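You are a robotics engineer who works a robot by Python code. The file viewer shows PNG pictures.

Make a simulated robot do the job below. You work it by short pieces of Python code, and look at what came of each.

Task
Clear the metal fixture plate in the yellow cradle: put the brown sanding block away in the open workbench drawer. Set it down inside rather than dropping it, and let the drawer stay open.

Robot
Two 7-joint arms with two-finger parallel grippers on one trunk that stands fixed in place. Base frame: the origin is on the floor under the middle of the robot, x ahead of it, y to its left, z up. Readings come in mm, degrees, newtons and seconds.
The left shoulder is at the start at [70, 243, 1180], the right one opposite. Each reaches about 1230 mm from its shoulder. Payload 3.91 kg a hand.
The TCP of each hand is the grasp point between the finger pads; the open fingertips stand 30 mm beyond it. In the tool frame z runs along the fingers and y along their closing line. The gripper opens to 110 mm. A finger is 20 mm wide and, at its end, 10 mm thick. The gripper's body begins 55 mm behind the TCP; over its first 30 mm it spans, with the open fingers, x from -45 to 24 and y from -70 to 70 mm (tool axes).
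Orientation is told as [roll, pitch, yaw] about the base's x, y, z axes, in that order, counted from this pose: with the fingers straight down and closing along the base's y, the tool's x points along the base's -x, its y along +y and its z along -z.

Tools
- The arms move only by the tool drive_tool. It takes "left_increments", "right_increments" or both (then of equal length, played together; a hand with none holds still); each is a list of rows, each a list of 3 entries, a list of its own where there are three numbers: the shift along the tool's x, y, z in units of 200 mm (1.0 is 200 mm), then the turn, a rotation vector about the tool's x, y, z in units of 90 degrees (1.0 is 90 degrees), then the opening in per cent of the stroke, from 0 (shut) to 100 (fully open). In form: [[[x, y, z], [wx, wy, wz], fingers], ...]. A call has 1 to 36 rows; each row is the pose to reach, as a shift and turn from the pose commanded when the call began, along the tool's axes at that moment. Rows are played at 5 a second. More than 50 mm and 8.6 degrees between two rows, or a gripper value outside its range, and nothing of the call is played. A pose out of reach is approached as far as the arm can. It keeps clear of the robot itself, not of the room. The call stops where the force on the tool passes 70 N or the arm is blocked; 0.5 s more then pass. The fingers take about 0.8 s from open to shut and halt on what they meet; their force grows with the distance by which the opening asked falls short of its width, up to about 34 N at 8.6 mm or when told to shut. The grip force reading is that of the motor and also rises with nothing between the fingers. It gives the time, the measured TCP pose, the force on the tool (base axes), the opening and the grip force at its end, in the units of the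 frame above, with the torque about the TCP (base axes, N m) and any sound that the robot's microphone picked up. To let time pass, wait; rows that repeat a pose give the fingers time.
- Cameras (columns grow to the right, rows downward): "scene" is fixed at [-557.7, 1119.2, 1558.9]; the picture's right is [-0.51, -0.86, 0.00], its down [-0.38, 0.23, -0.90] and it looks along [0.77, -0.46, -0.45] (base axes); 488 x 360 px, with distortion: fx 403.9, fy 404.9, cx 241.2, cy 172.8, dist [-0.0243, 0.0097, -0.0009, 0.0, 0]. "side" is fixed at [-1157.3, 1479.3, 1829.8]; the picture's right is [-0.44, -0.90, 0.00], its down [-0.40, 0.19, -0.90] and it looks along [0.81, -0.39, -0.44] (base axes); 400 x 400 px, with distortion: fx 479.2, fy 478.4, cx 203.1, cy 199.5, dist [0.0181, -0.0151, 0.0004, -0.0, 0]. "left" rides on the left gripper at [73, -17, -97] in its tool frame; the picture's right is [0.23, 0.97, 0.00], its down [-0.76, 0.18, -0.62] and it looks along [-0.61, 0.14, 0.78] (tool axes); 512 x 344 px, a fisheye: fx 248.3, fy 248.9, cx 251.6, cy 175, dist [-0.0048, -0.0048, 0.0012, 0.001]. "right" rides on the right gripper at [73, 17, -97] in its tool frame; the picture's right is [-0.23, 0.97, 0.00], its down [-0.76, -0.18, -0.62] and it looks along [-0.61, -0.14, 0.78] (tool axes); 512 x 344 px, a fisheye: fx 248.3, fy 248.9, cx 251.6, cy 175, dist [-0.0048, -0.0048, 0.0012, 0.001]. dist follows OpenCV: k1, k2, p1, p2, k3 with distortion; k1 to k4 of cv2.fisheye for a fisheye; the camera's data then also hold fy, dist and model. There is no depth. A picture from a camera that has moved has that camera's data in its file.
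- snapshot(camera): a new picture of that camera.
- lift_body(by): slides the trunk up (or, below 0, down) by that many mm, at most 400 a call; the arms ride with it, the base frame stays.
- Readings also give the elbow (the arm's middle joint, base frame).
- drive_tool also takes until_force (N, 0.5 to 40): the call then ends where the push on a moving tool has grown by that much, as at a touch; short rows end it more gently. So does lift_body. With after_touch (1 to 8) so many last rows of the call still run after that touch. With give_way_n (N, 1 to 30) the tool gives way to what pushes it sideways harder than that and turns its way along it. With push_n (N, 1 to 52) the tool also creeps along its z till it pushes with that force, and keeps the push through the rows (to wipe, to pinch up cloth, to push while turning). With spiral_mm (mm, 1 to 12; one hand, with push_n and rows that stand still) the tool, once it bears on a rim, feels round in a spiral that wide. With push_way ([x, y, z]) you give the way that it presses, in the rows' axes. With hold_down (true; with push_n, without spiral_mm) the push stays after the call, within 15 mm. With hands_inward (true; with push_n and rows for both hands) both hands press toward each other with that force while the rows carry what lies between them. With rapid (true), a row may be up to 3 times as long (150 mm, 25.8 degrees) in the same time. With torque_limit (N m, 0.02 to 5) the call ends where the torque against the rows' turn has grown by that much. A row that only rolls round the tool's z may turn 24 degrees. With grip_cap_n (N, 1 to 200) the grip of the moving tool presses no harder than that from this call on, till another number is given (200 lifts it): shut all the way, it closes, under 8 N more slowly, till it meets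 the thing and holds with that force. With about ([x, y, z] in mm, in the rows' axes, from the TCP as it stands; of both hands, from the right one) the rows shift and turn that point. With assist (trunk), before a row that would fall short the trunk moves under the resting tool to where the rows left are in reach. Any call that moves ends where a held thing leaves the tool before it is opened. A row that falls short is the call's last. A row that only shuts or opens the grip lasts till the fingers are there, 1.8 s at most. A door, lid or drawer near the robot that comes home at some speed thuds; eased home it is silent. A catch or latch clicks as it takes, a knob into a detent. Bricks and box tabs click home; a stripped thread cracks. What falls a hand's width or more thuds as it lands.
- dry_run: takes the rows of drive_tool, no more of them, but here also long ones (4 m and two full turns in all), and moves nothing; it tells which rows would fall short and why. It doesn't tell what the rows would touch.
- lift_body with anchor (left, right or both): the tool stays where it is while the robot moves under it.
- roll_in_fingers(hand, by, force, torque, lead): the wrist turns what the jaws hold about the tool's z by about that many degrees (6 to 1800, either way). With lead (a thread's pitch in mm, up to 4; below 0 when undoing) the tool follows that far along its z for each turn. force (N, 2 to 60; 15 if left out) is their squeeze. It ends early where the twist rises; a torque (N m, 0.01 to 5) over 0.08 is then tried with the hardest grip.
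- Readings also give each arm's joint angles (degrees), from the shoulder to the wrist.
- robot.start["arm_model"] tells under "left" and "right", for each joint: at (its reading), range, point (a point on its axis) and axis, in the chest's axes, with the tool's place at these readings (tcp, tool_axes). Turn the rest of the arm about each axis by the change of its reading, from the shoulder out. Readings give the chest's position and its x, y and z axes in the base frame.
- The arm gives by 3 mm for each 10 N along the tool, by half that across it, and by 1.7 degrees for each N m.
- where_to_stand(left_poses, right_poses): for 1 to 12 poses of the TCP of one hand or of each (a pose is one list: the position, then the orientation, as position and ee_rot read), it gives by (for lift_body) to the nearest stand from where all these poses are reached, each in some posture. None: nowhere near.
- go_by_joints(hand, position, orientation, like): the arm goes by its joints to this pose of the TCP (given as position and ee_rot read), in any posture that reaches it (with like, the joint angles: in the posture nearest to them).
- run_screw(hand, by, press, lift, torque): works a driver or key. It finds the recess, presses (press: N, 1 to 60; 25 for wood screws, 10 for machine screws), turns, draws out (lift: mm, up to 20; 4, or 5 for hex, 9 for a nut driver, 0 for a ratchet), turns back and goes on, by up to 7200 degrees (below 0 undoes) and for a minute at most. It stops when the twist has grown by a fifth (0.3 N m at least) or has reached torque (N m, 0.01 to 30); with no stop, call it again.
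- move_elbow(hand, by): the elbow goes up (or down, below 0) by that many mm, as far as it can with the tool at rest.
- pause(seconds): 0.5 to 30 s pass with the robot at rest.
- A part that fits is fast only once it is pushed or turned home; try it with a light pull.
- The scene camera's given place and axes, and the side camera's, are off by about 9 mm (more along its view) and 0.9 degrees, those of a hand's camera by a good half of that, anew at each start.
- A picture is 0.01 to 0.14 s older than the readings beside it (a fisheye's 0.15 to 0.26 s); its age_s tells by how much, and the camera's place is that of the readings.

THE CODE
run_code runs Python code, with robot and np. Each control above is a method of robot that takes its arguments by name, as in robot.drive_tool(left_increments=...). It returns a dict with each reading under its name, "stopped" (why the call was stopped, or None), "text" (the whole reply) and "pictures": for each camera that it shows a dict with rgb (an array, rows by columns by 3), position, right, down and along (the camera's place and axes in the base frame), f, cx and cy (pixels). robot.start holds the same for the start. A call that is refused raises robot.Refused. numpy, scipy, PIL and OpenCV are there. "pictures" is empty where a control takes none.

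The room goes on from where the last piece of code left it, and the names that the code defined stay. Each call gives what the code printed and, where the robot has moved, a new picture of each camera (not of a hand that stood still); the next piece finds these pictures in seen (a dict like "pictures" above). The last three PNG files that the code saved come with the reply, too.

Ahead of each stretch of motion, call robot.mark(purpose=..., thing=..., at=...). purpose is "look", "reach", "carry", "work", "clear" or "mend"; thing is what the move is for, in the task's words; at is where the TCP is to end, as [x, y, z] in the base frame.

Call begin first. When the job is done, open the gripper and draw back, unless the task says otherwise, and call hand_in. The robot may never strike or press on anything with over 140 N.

Request:
begin()

```text
The code runs in /workdir/runs/start0.
clock: 0.0
left_position: [608.0, 377.5, 1276.4]
left_ee_rot: [-0.1, 0.1, 0.1]
left_ft_force: [0.0, 0.3, 0.5]
left_moment: [0.02, 0.01, 0.02]
left_width: 109.8
left_gripper_force: 0.1
left_joint angles: [102.3, 65.8, -69.9, 115.6, 109.3, -115.3, 55.0]
left_elbow: [313.9, 720.7, 1244.4]
right_position: [522.1, -147.0, 1248.6]
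right_ee_rot: [-0.1, 0.1, 0.0]
right_ft_force: [-0.4, 0.1, 0.1]
right_moment: [-0.01, 0.01, -0.02]
right_width: 110.2
right_gripper_force: 0.0
right_joint angles: [108.7, 48.8, -76.1, 128.3, -62.8, 103.3, -95.8]
right_elbow: [429.9, -626.2, 1311.3]
trunk travel left (down, up): [-625.0, 315.0]
chest position: [9.3, 1.3, 1179.6]
chest axes: [[1.0, 0.0, -0.008], [0.0, 1.0, -0.0013], [0.008, 0.0013, 1.0]]
at 0 s; pictures: scene, right, left, side
```

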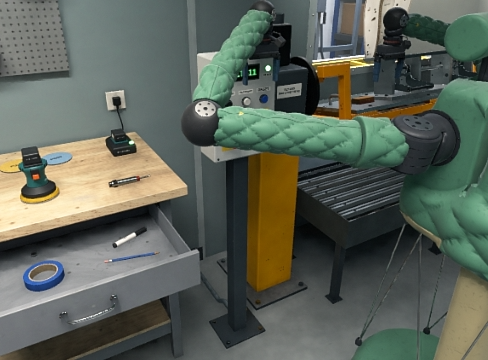

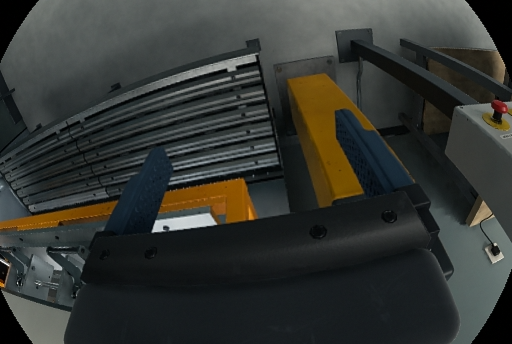

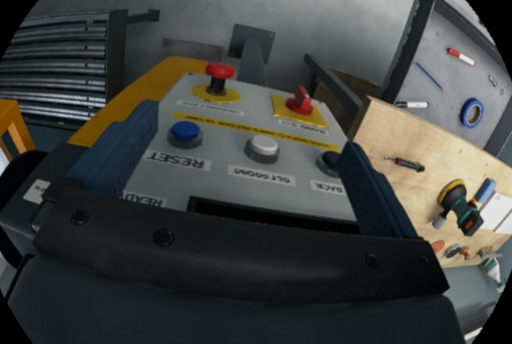

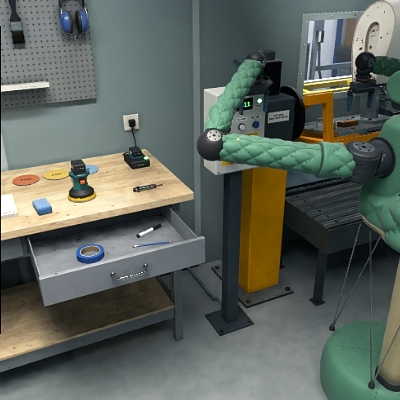

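```python
from PIL import Image
import cv2, os
print(os.getcwd())
print(robot.start.keys())
P=robot.start['pictures']
for k,v in P.items():
    print(k,{a:(b if a!='rgb' else b.shape) for a,b in v.items()})
def up(p,name,box=None,s=3):
    im=Image.fromarray(p['rgb'])
    if box: im=im.crop(box)
    im=im.resize((int(im.width*s),int(im.height*s)),Image.BICUBIC); im.save(name)
up(P['scene'],'a.png',(288,20,488,170),6)
up(P['side'],'b.png',(270,50,400,170),8)
up(P['right'],'c.png',None,2.5)
print(robot.start['arm_model'])
```

```text
/workdir/runs/start0
dict_keys(['stopped', 'text', 'clock', 'left_position', 'left_ee_rot', 'left_ft_force', 'left_moment', 'left_width', 'left_gripper_force', 'left_joint angles', 'left_elbow', 'right_position', 'right_ee_rot', 'right_ft_force', 'right_moment', 'right_width', 'right_gripper_force', 'right_joint angles', 'right_elbow', 'trunk travel left (down, up)', 'chest position', 'chest axes', 'pictures', 'arm_model'])
scene {'position': array([-557.7, 1119.2, 1558.9]), 'right': array([-0.5103, -0.86  ,  0.    ]), 'down': array([-0.3834,  0.2275, -0.8951]), 'along': array([ 0.7698, -0.4568, -0.4458]), 'f': 403.9, 'cx': 241.2, 'cy': 172.8, 'fy': 404.9, 'dist': array([-0.0243,  0.0097, -0.0009,  0.    ,  0.    ]), 'model': 'radial', 'age_s': 0.044, 'rgb': (360, 488, 3)}
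right {'position': array([ 448.4, -131.7, 1345. ]), 'right': array([ 2.259e-01,  9.742e-01, -9.000e-04]), 'down': array([ 0.7615, -0.176 ,  0.6239]), 'along': array([ 0.6076, -0.1415, -0.7816]), 'f': 248.3, 'cx': 251.6, 'cy': 175.0, 'fy': 248.9, 'dist': array([-0.0048, -0.0048,  0.0012,  0.001 ]), 'model': 'fisheye', 'age_s': 0.174, 'rgb': (344, 512, 3)}
left {'position': array([ 536.7,  359.5, 1372.8]), 'right': array([-0.2274,  0.9738, -0.0023]), 'down': array([0.7616, 0.1794, 0.6226]), 'along': array([ 0.6068,  0.1398, -0.7825]), 'f': 248.3, 'cx': 251.6, 'cy': 175.0, 'fy': 248.9, 'dist': array([-0.0048, -0.0048,  0.0012,  0.001 ]), 'model': 'fisheye', 'age_s': 0.176, 'rgb': (344, 512, 3)}
side {'position': array([-1157.3,  1479.3,  1829.8]), 'right': array([-0.4351, -0.9004,  0.    ]), 'down': array([-0.3977,  0.1922, -0.8971]), 'along': array([ 0.8078, -0.3904, -0.4417]), 'f': 479.2, 'cx': 203.1, 'cy': 199.5, 'fy': 478.4, 'dist': array([ 0.0181, -0.0151,  0.0004, -0.    ,  0.    ]), 'model': 'radial', 'age_s': 0.038, 'rgb': (400, 400, 3)}
{'left': {'at': [102.35, 65.81, -69.89, 115.56, 109.25, -115.29, 55.03], 'range': [[-66.0, 170.0], [-23.0, 147.0], [-147.0, 147.0], [2.0, 144.0], [-164.0, 164.0], [-115.0, 115.0], [-172.0, 172.0]], 'point': [[60.6, 154.4, 1.4], [60.6, 241.0, 1.5], [125.4, 389.0, 16.4], [304.9, 720.0, 70.7], [412.3, 625.9, 151.5], [586.2, 374.3, 298.7], [587.0, 374.4, 243.7]], 'axis': [[0.0, -1.0, -0.0013], [-0.2216, -0.0012, 0.9751], [-0.3996, -0.9121, -0.0919], [0.514, -0.1399, -0.8463], [-0.5124, 0.7412, -0.4337], [-0.819, -0.5737, -0.0129], [-0.0147, -0.0015, 0.9999]], 'slides': [False, False, False, False, False, False, False], 'tcp': [589.0, 374.6, 108.7], 'tool_axes': [[-0.9999, -0.0006, -0.0147], [-0.0006, 1.0, 0.0015], [0.0147, 0.0015, -0.9999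]]}, 'right': {'at': [108.66, 48.83, -76.14, 128.3, -62.81, 103.32, -95.79], 'range': [[-66.0, 170.0], [-23.0, 147.0], [-147.0, 147.0], [2.0, 144.0], [-164.0, 164.0], [-115.0, 115.0], [-172.0, 172.0]], 'point': [[60.6, -157.4, 1.0], [60.6, -244.0, 0.9], [161.5, -366.1, 35.7], [419.7, -627.5, 134.3], [467.1, -480.1, 188.5], [499.3, -151.6, 267.6], [500.1, -151.5, 212.6]], 'axis': [[0.0, -1.0, -0.0013], [0.3274, 0.0012, -0.9449], [0.6221, -0.753, 0.2146], [-0.4882, -0.1588, 0.8581], [0.0949, 0.9678, 0.233], [-0.9948, 0.1011, -0.0148], [0.015, 0.0012, -0.9999]], 'slides': [False, False, False, False, False, False, False], 'tcp': [502.2, -151.4, 77.6], 'tool_axes': [[-0.9999, 0.0002, -0.015], [0.0002, 1.0, 0.0012], [0.015, 0.0012, -0.9999]]}}
at 0 s; pictures: a.png, b.png, c.png
```

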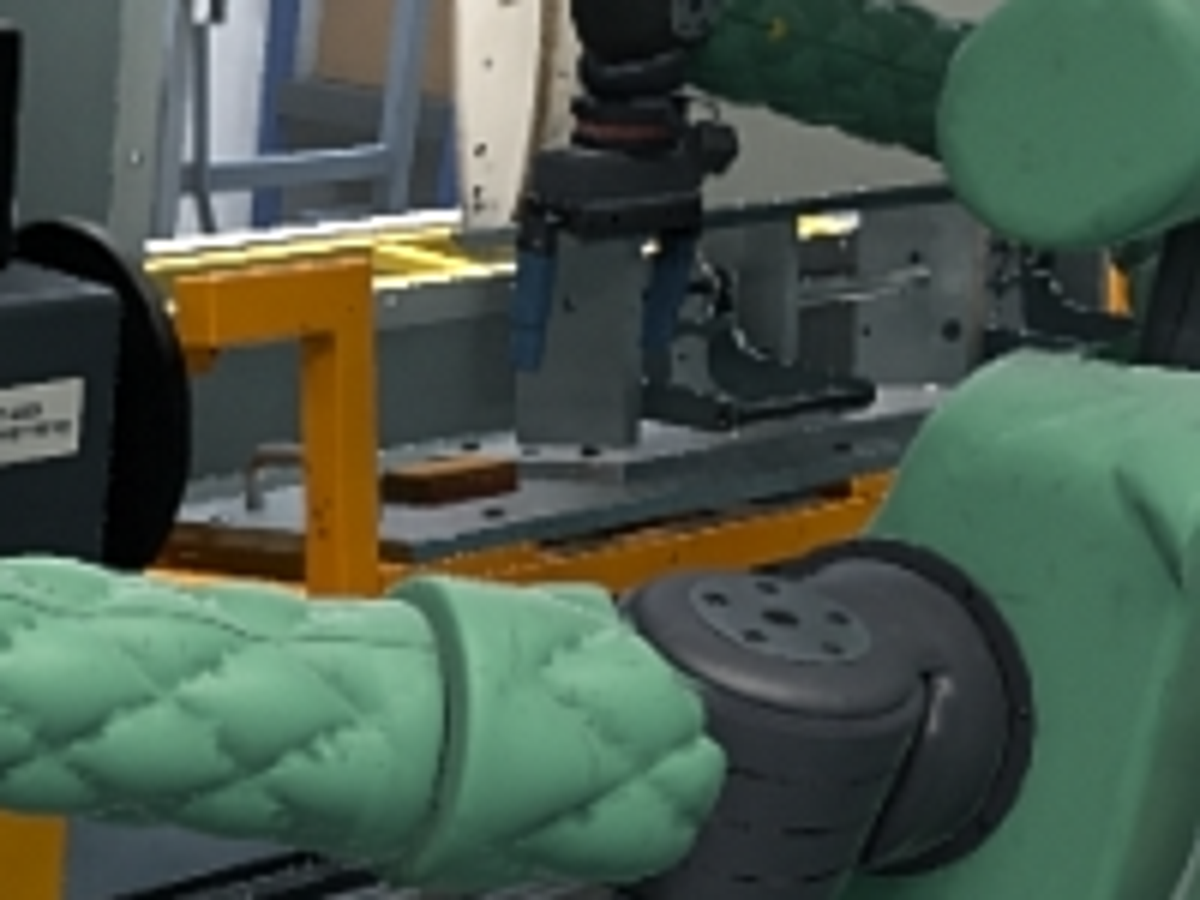

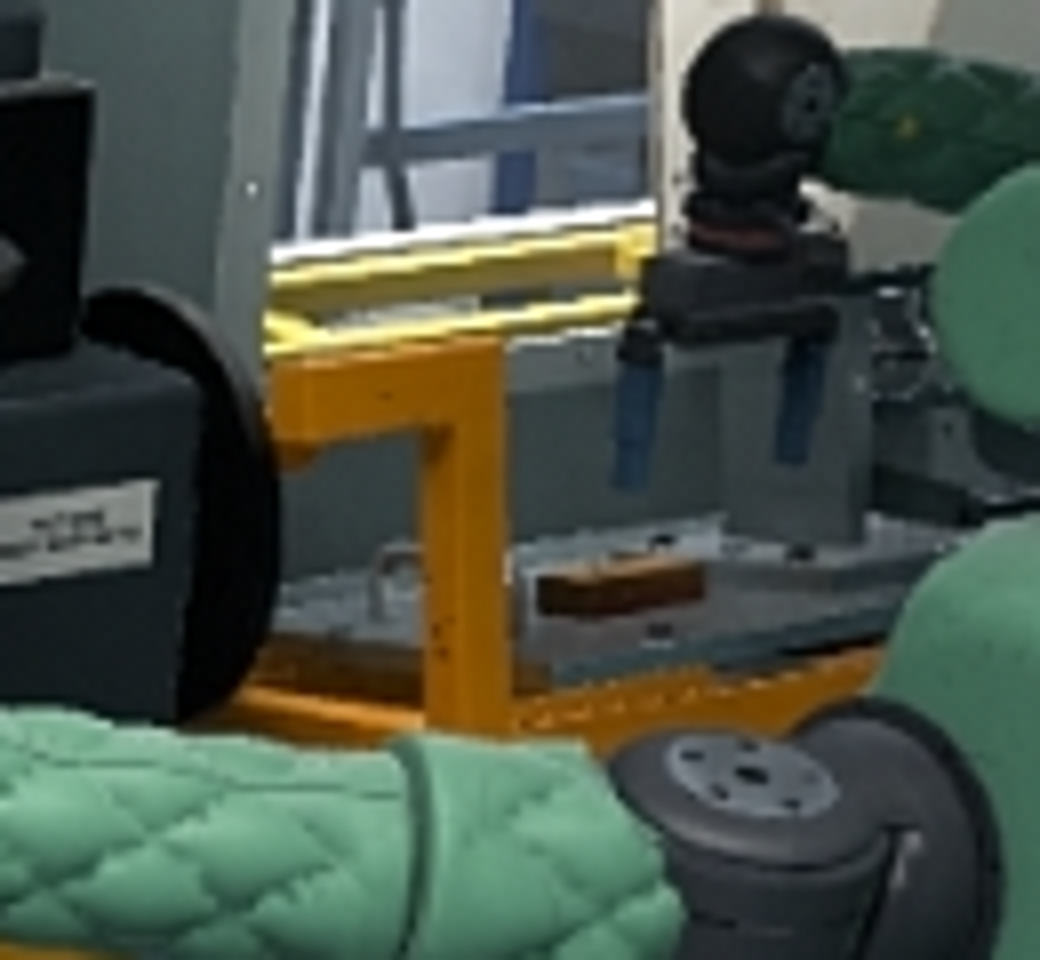

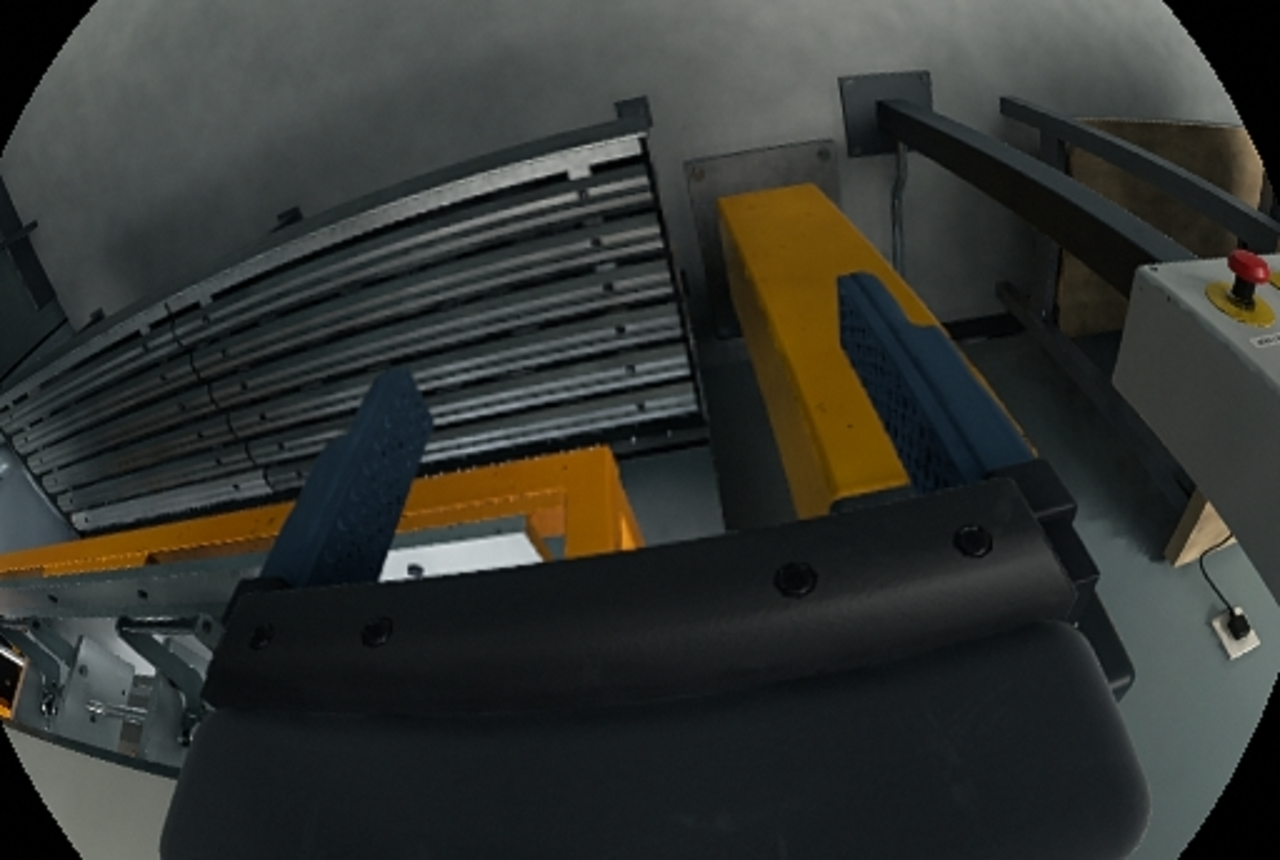

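```python
def KM(p): return np.array([[p['f'],0,p['cx']],[0,p['fy'],p['cy']],[0,0,1.]])
def RM(p): return np.array([p['right'],p['down'],p['along']])
def ray(p,uv):
    a=np.array(uv,float).reshape(1,1,2)
    if p['model']=='fisheye':
        x=(a[0,0,0]-p['cx'])/p['f']; y=(a[0,0,1]-p['cy'])/p['fy']
        td=np.hypot(x,y); th=td; k=p['dist']
        for _ in range(20): th=td/(1+k[0]*th**2+k[1]*th**4+k[2]*th**6+k[3]*th**8)
        d=np.array([np.sin(th)*x/td,np.sin(th)*y/td,np.cos(th)])
    else:
        n=cv2.undistortPoints(a,KM(p),p['dist'])[0,0]; d=np.array([n[0],n[1],1.])
    d=RM(p).T@d
    return np.array(p['position'],float),d/np.linalg.norm(d)
def proj(p,X):
    X=np.atleast_2d(np.array(X,float)); c=(X-p['position'])@RM(p).T
    if p['model']=='fisheye':
        r=np.hypot(c[:,0],c[:,1]); th=np.arctan2(r,c[:,2]); k=p['dist']
        td=th*(1+k[0]*th**2+k[1]*th**4+k[2]*th**6+k[3]*th**8)
        return np.stack([p['cx']+p['f']*td*c[:,0]/r,p['cy']+p['fy']*td*c[:,1]/r],1)
    return cv2.projectPoints(c.reshape(-1,1,3),np.zeros(3),np.zeros(3),KM(p),p['dist'])[0].reshape(-1,2)
def tri(*obs):
    A=np.zeros((3,3));b=np.zeros(3);rs=[ray(p,uv) for p,uv in obs]
    for o,d in rs:
        M=np.eye(3)-np.outer(d,d);A+=M;b+=M@o
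    X=np.linalg.solve(A,b)
    return X.round(1),[round(float(np.linalg.norm(np.cross(X-o,d))),1) for o,d in rs]
def onz(p,uv,z):
    o,d=ray(p,uv); return (o+d*(z-o[2])/d[2]).round(1)
sc,sd,R0,L0=P['scene'],P['side'],P['right'],P['left']
A=lambda x,y:(288+x/6-.5,20+y/6-.5)
B=lambda x,y:(270+x/8-.5,50+y/8-.5)
C=lambda x,y:(x/2.5-.5,y/2.5-.5)
print('block right top',tri((sc,A(515,462)),(sd,B(703,563))))
print('block near bottom',tri((sc,A(420,505)),(sd,B(575,620))))
print('frame top corner',tri((sc,A(370,255)),(sd,B(502,340))))
print('plate hole',tri((sc,A(492,513)),(sd,B(660,632))), tri((sc,A(492,513)),(sd,B(660,632)),(R0,C(415,571))))
print('plate corner',tri((sc,A(418,548)),(sd,B(553,665))), tri((sc,A(418,548)),(sd,B(553,665)),(R0,C(527,533))))
print('fingertip L',tri((sc,A(525,368)),(sd,B(630,490))))
print('fingertip R',tri((sc,A(655,345)),(sd,B(790,463))))
up(P['scene'],'a.png',(0,120,260,360),4.5)
up(P['side'],'b.png',(0,130,240,350),5)
up(P['left'],'c.png',None,2.5)
```

```text
block right top (array([ 674.5, -301.9, 1076.6]), [21.4, 21.4])
block near bottom (array([ 621.9, -151.2, 1077. ]), [18.4, 18.4])
frame top corner (array([ 682.7, -127. , 1242.3]), [20.2, 20.2])
plate hole (array([ 598. , -199.1, 1069.8]), [18.1, 18.1]) (array([ 839.4, -445. ,  970.8]), [29.6, 18.4, 11.4])
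plate corner (array([ 509.8,  -34.9, 1096.6]), [19.4, 19.4]) (array([ 797.1, -311.7,  977.1]), [33.8, 18.8, 15.1])
fingertip L (array([ 396.8,   25.1, 1240.8]), [16.9, 16.9])
fingertip R (array([ 408.3,  -98.8, 1237.6]), [17.3, 17.3])
at 0 s; pictures: a.png, b.png, c.png
```

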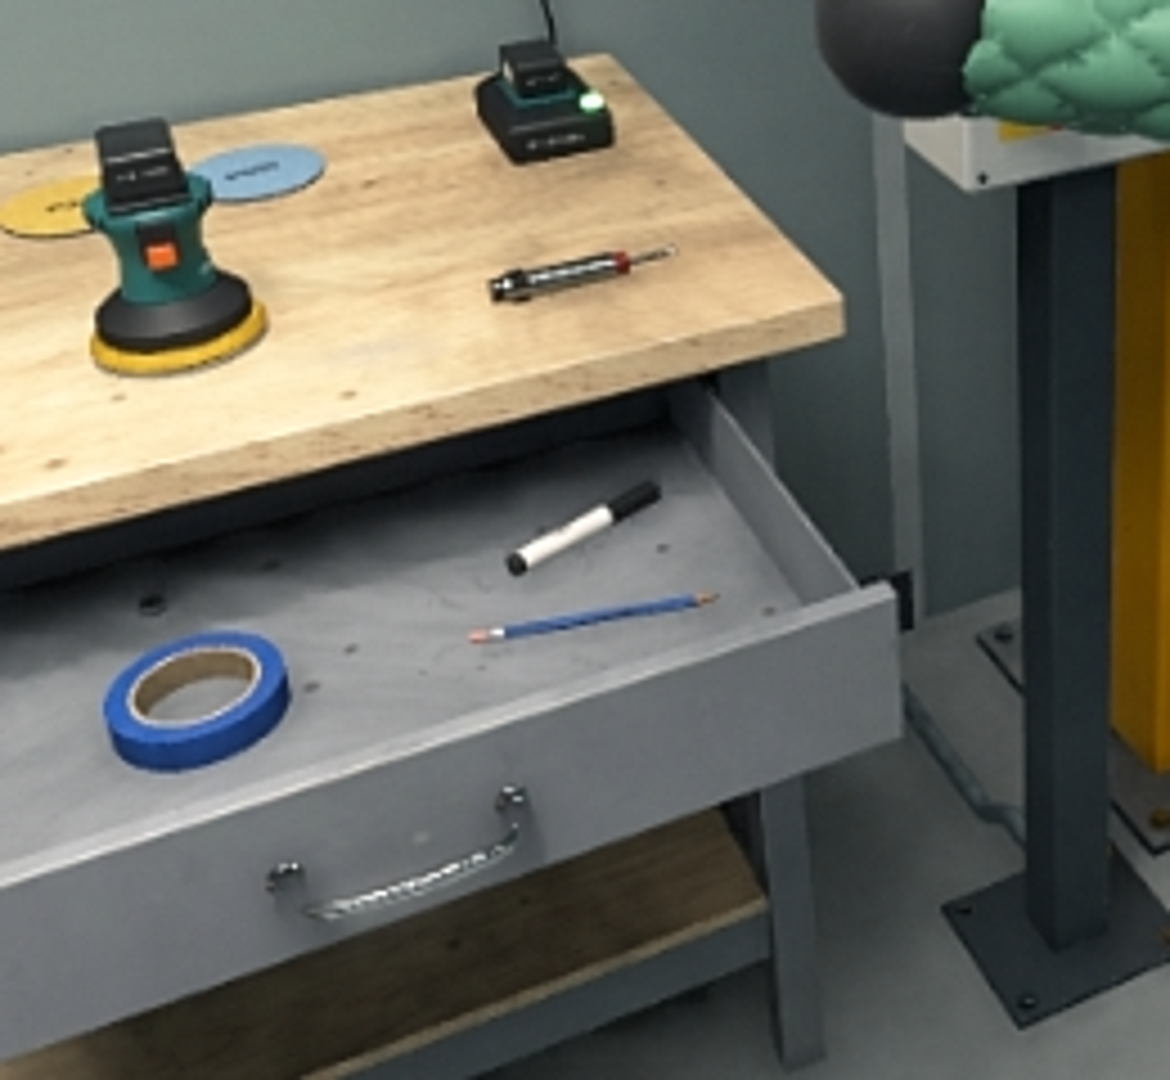

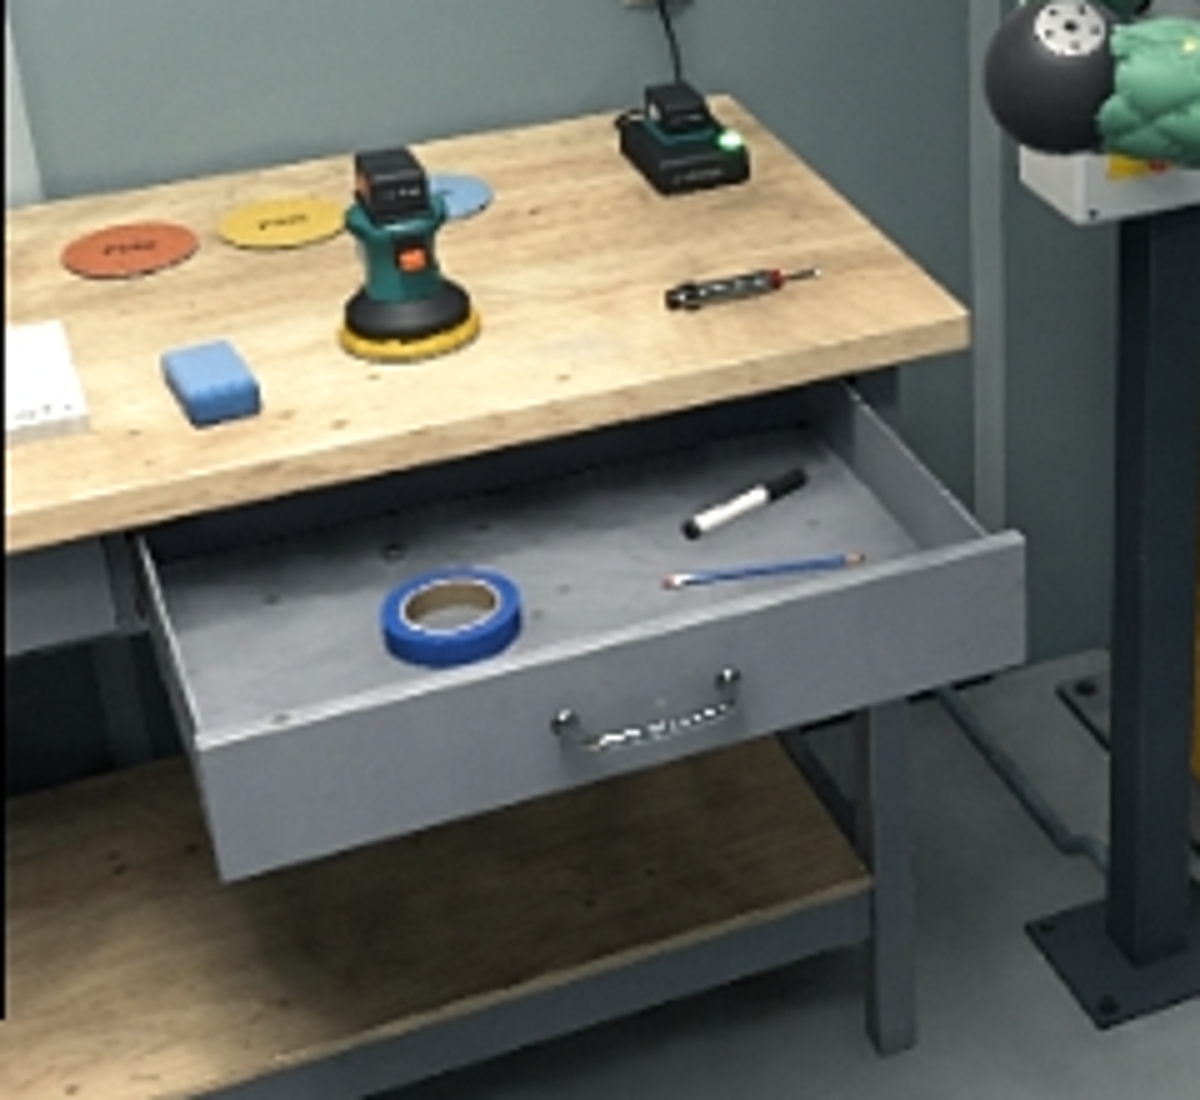

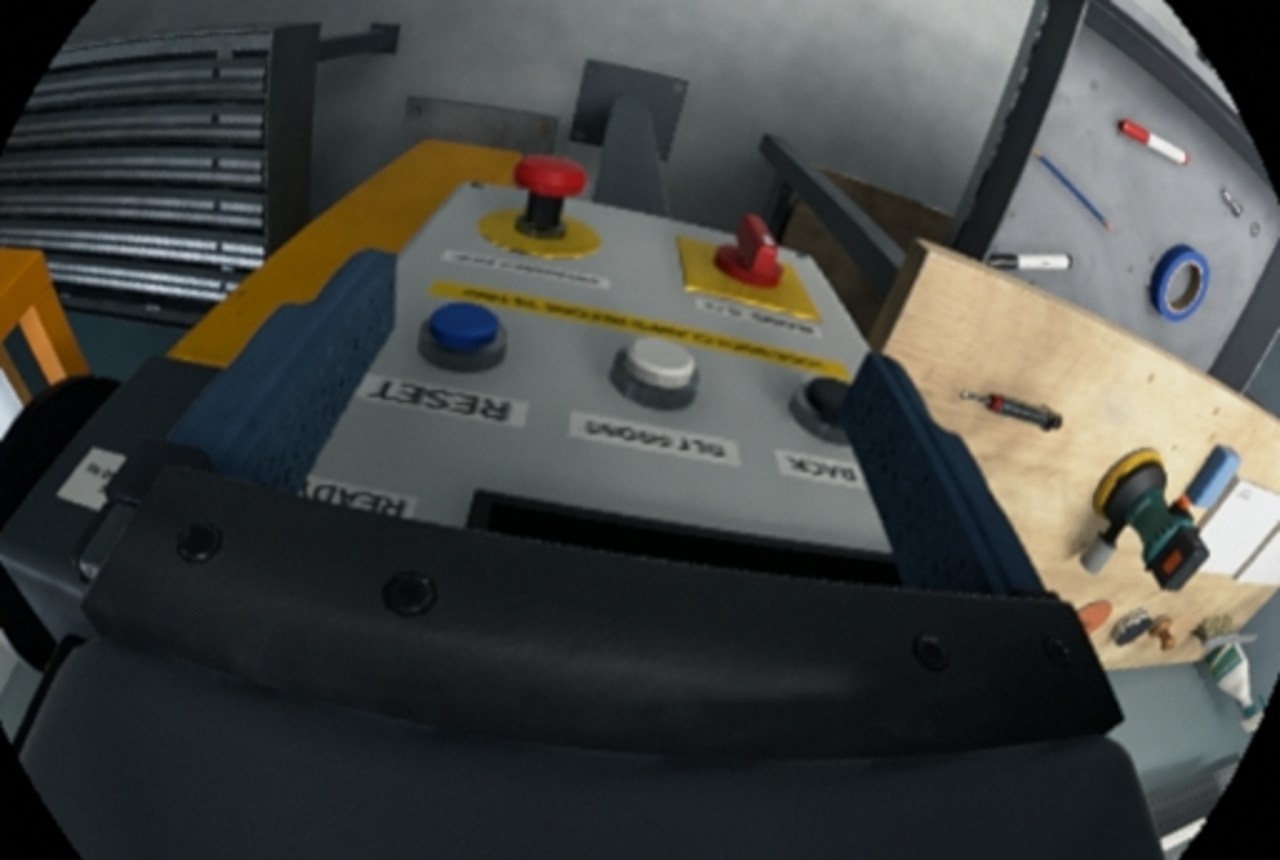

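```python
def avg(cam,n=6):
    ps=[]
    for i in range(n):
        r=robot.snapshot(camera=cam); ps.append(r['pictures'][cam])
    q=dict(ps[-1]); q['rgb']=np.mean([p['rgb'].astype(float) for p in ps],0).round().astype(np.uint8)
    return q
sc=avg('scene');sd=avg('side');R0=avg('right');L0=avg('left')
from PIL import ImageDraw
def grid(p,name,box,s,step=10,gamma=1.0,pts=None):
    a=(255*(p['rgb']/255.)**gamma).astype(np.uint8)
    im=Image.fromarray(a).crop(box); im=im.resize((int(im.width*s),int(im.height*s)),Image.BICUBIC)
    d=ImageDraw.Draw(im)
    for u in range(-(-box[0]//step)*step,box[2],step):
        x=(u-box[0]+.5)*s; d.line([x,0,x,6],fill=(255,0,255)); d.text((x-8,8),str(u),fill=(255,0,255))
    for v in range(-(-box[1]//step)*step,box[3],step):
        y=(v-box[1]+.5)*s; d.line([0,y,6,y],fill=(255,0,255)); d.text((8,y-5),str(v),fill=(255,0,255))
    if pts is not None:
        for u,v in pts:
            x=(u-box[0]+.5)*s;y=(v-box[1]+.5)*s; d.ellipse([x-3,y-3,x+3,y+3],outline=(255,0,0))
    im.save(name)
grid(sc,'a.png',(180,0,488,180),4,20,0.7)
grid(sc,'b.png',(180,160,488,360),4,20,0.7)
grid(R0,'c.png',(240,0,512,200),4.5,20,0.7)
```

```text
at 0 s; pictures: a.png, b.png, c.png
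```

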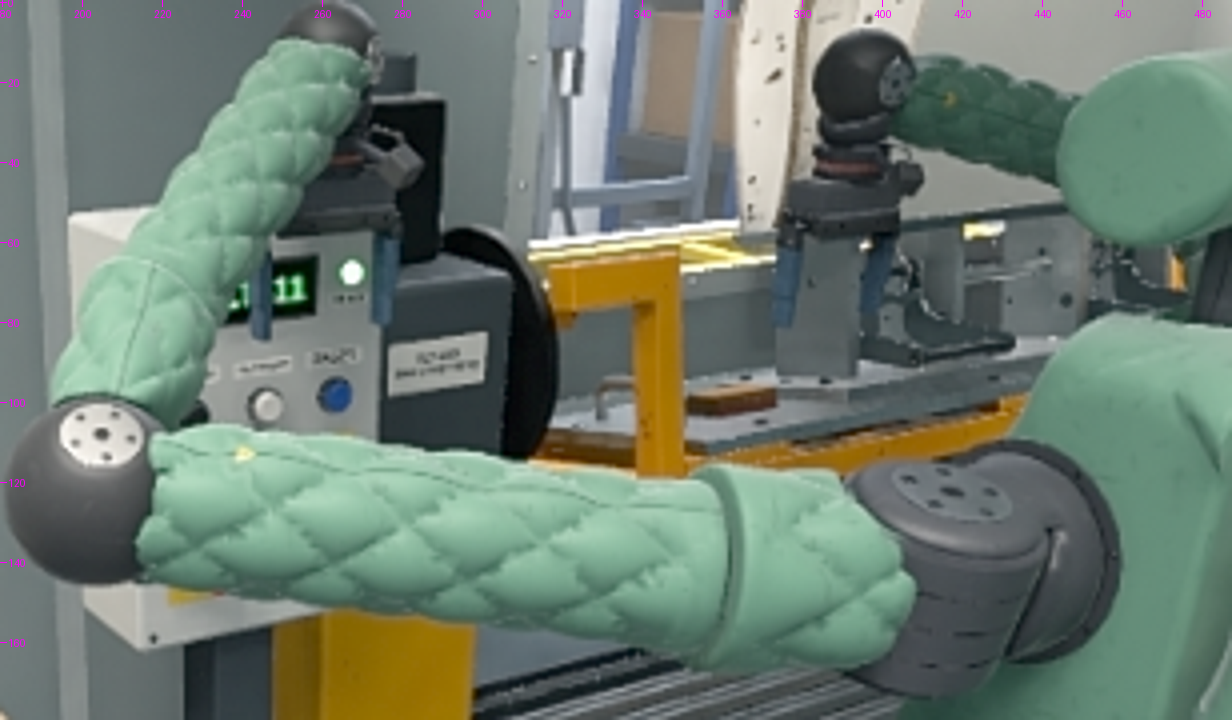

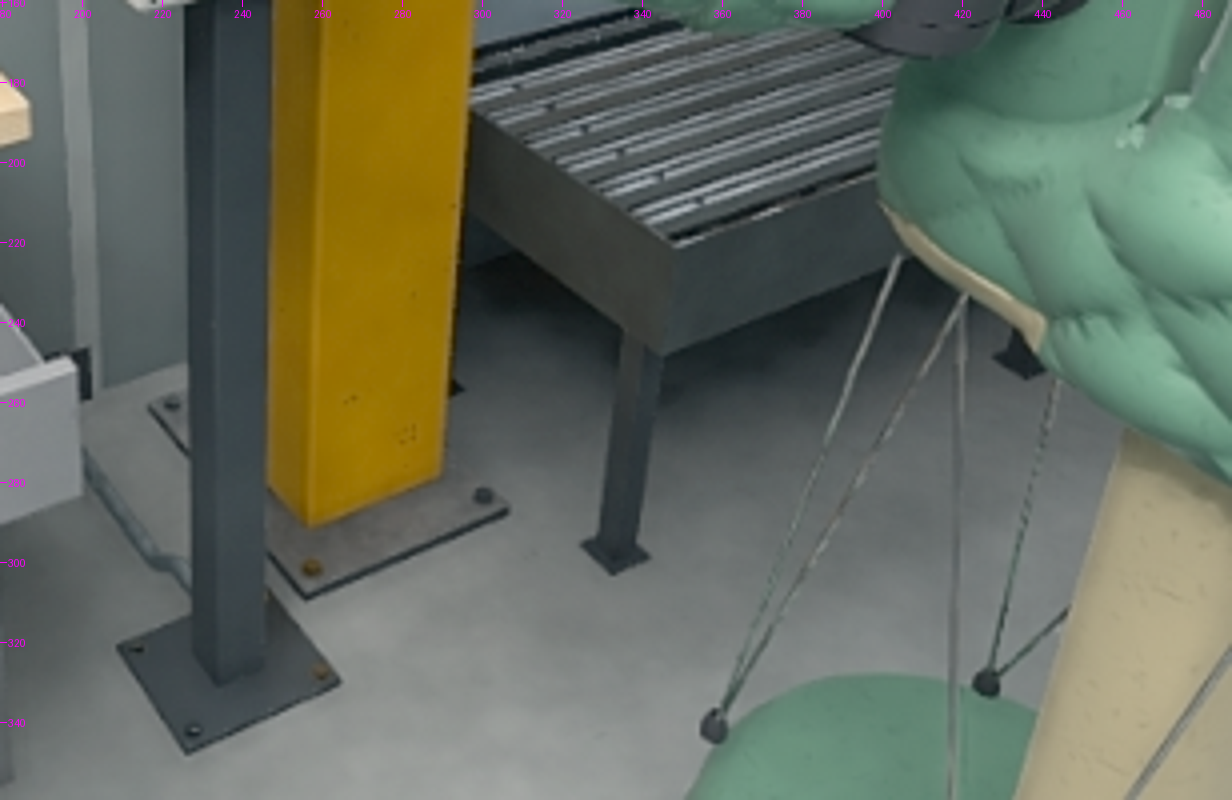

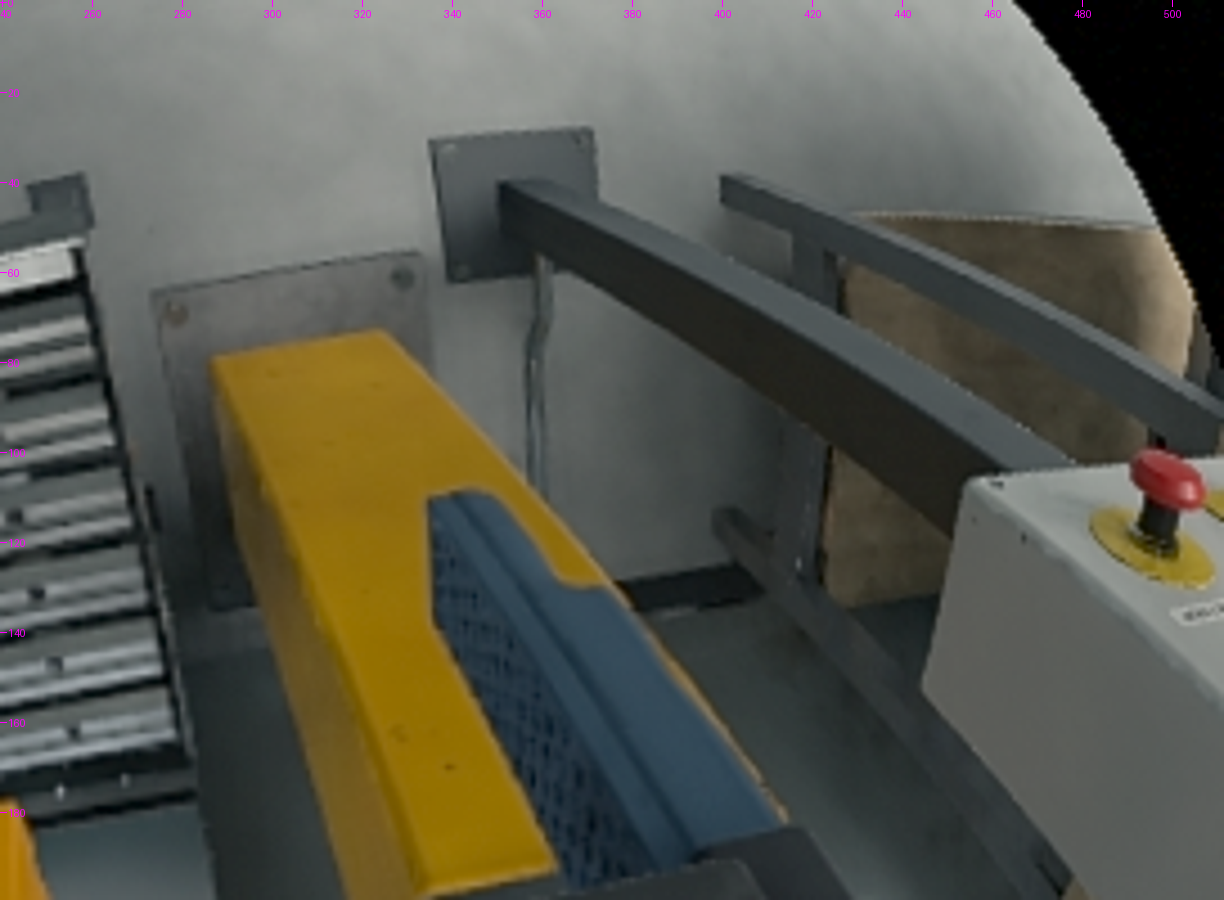

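```python
grid(sd,'a.png',(190,40,400,200),6,20,0.7)
grid(sd,'b.png',(160,190,400,350),5,20,0.7)
grid(L0,'c.png',(0,0,300,170),4.2,20,0.7)
```

```text
at 0 s; pictures: a.png, b.png, c.png
```

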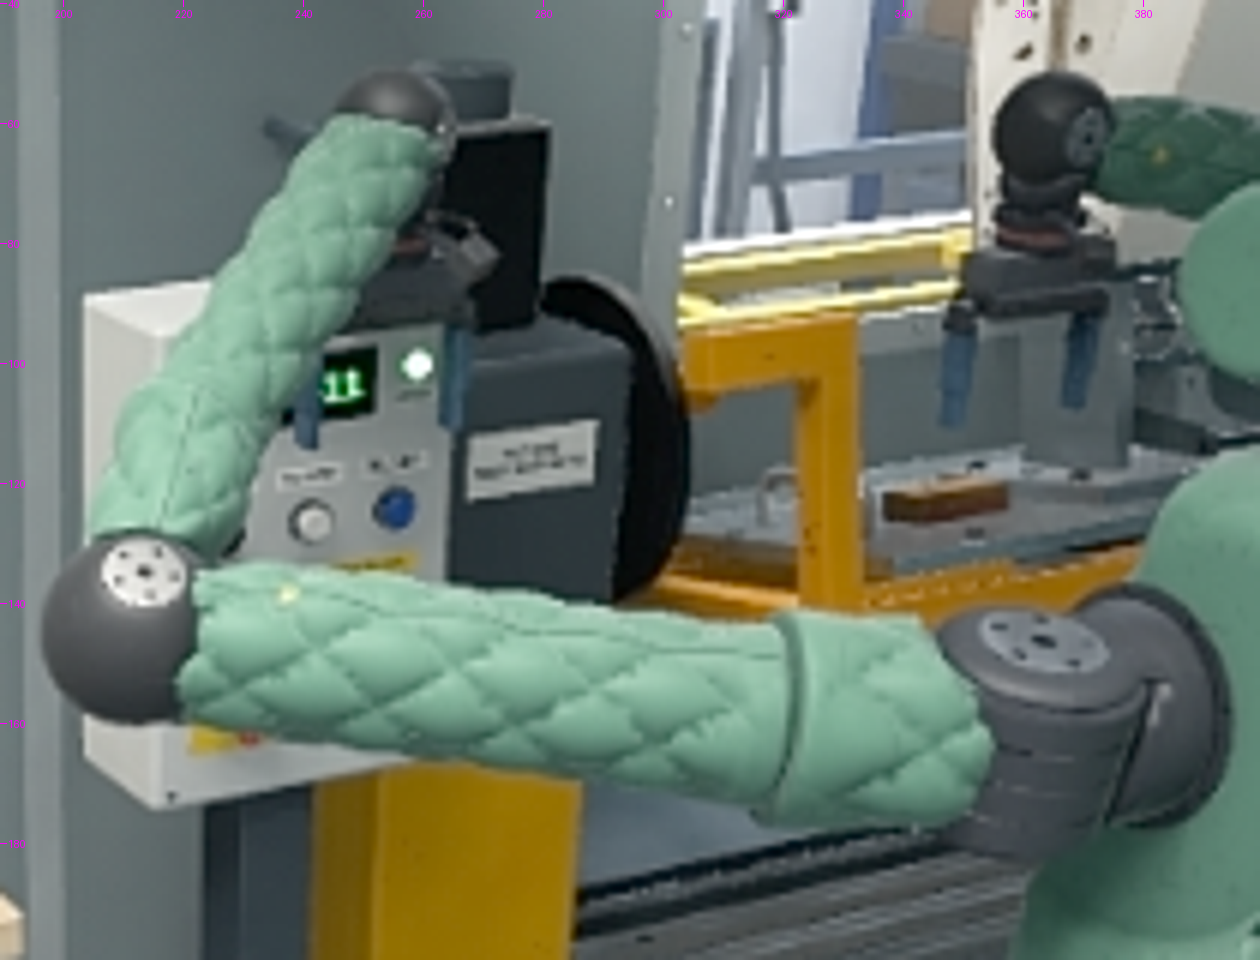

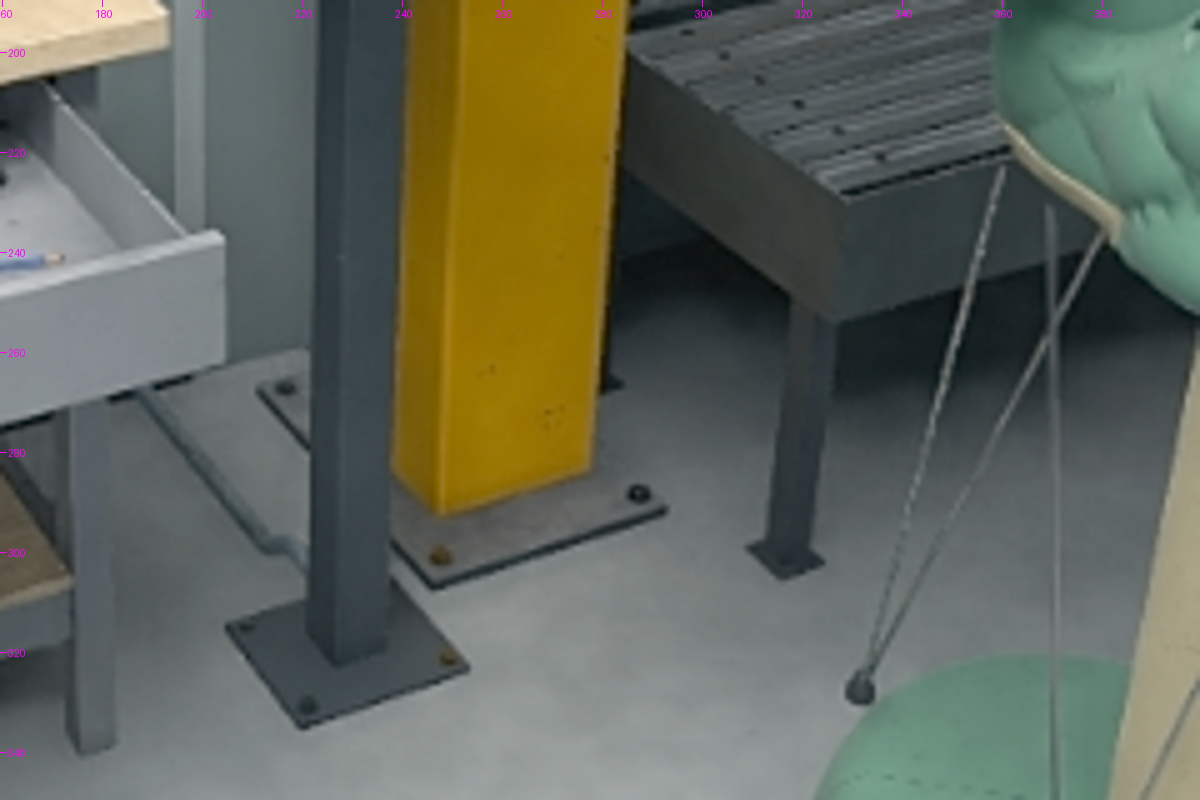

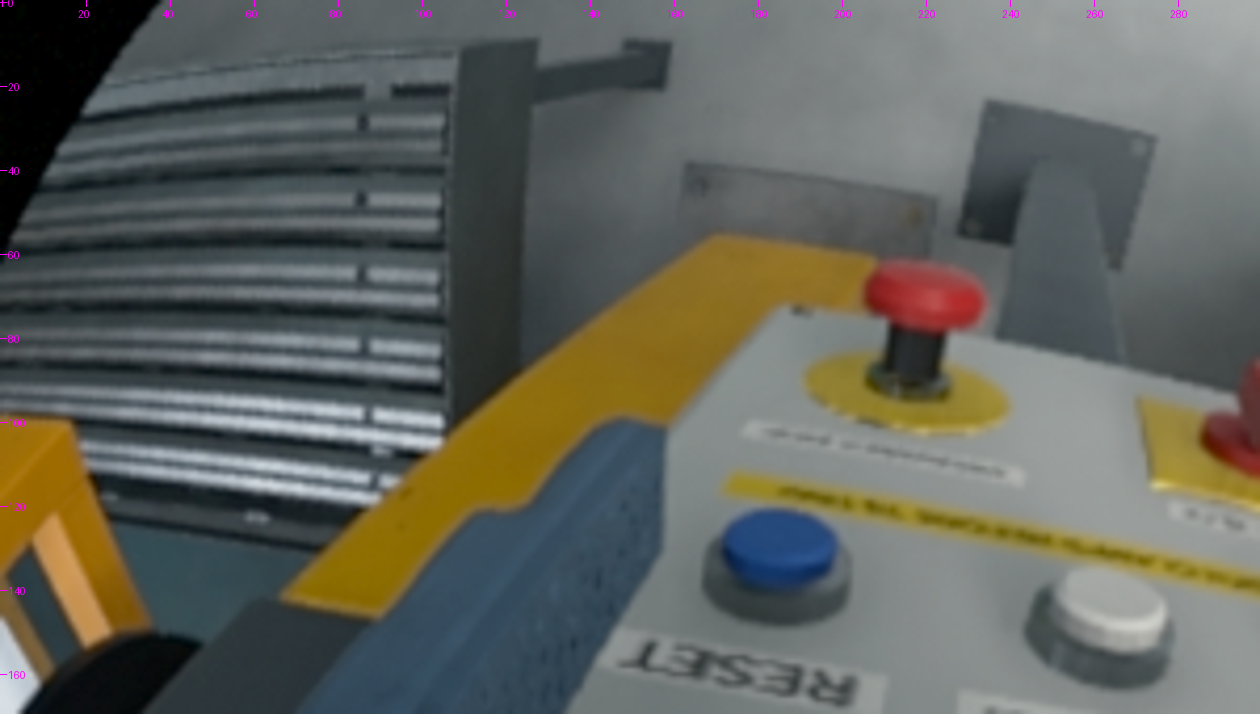

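```python
grid(L0,'a.png',(340,0,512,190),6,20,0.9)
grid(R0,'b.png',(0,160,280,320),4.6,20,0.7)
grid(sc,'c.png',(310,55,430,125),10,10,0.7)
```

```text
at 0 s; pictures: a.png, b.png, c.png
```

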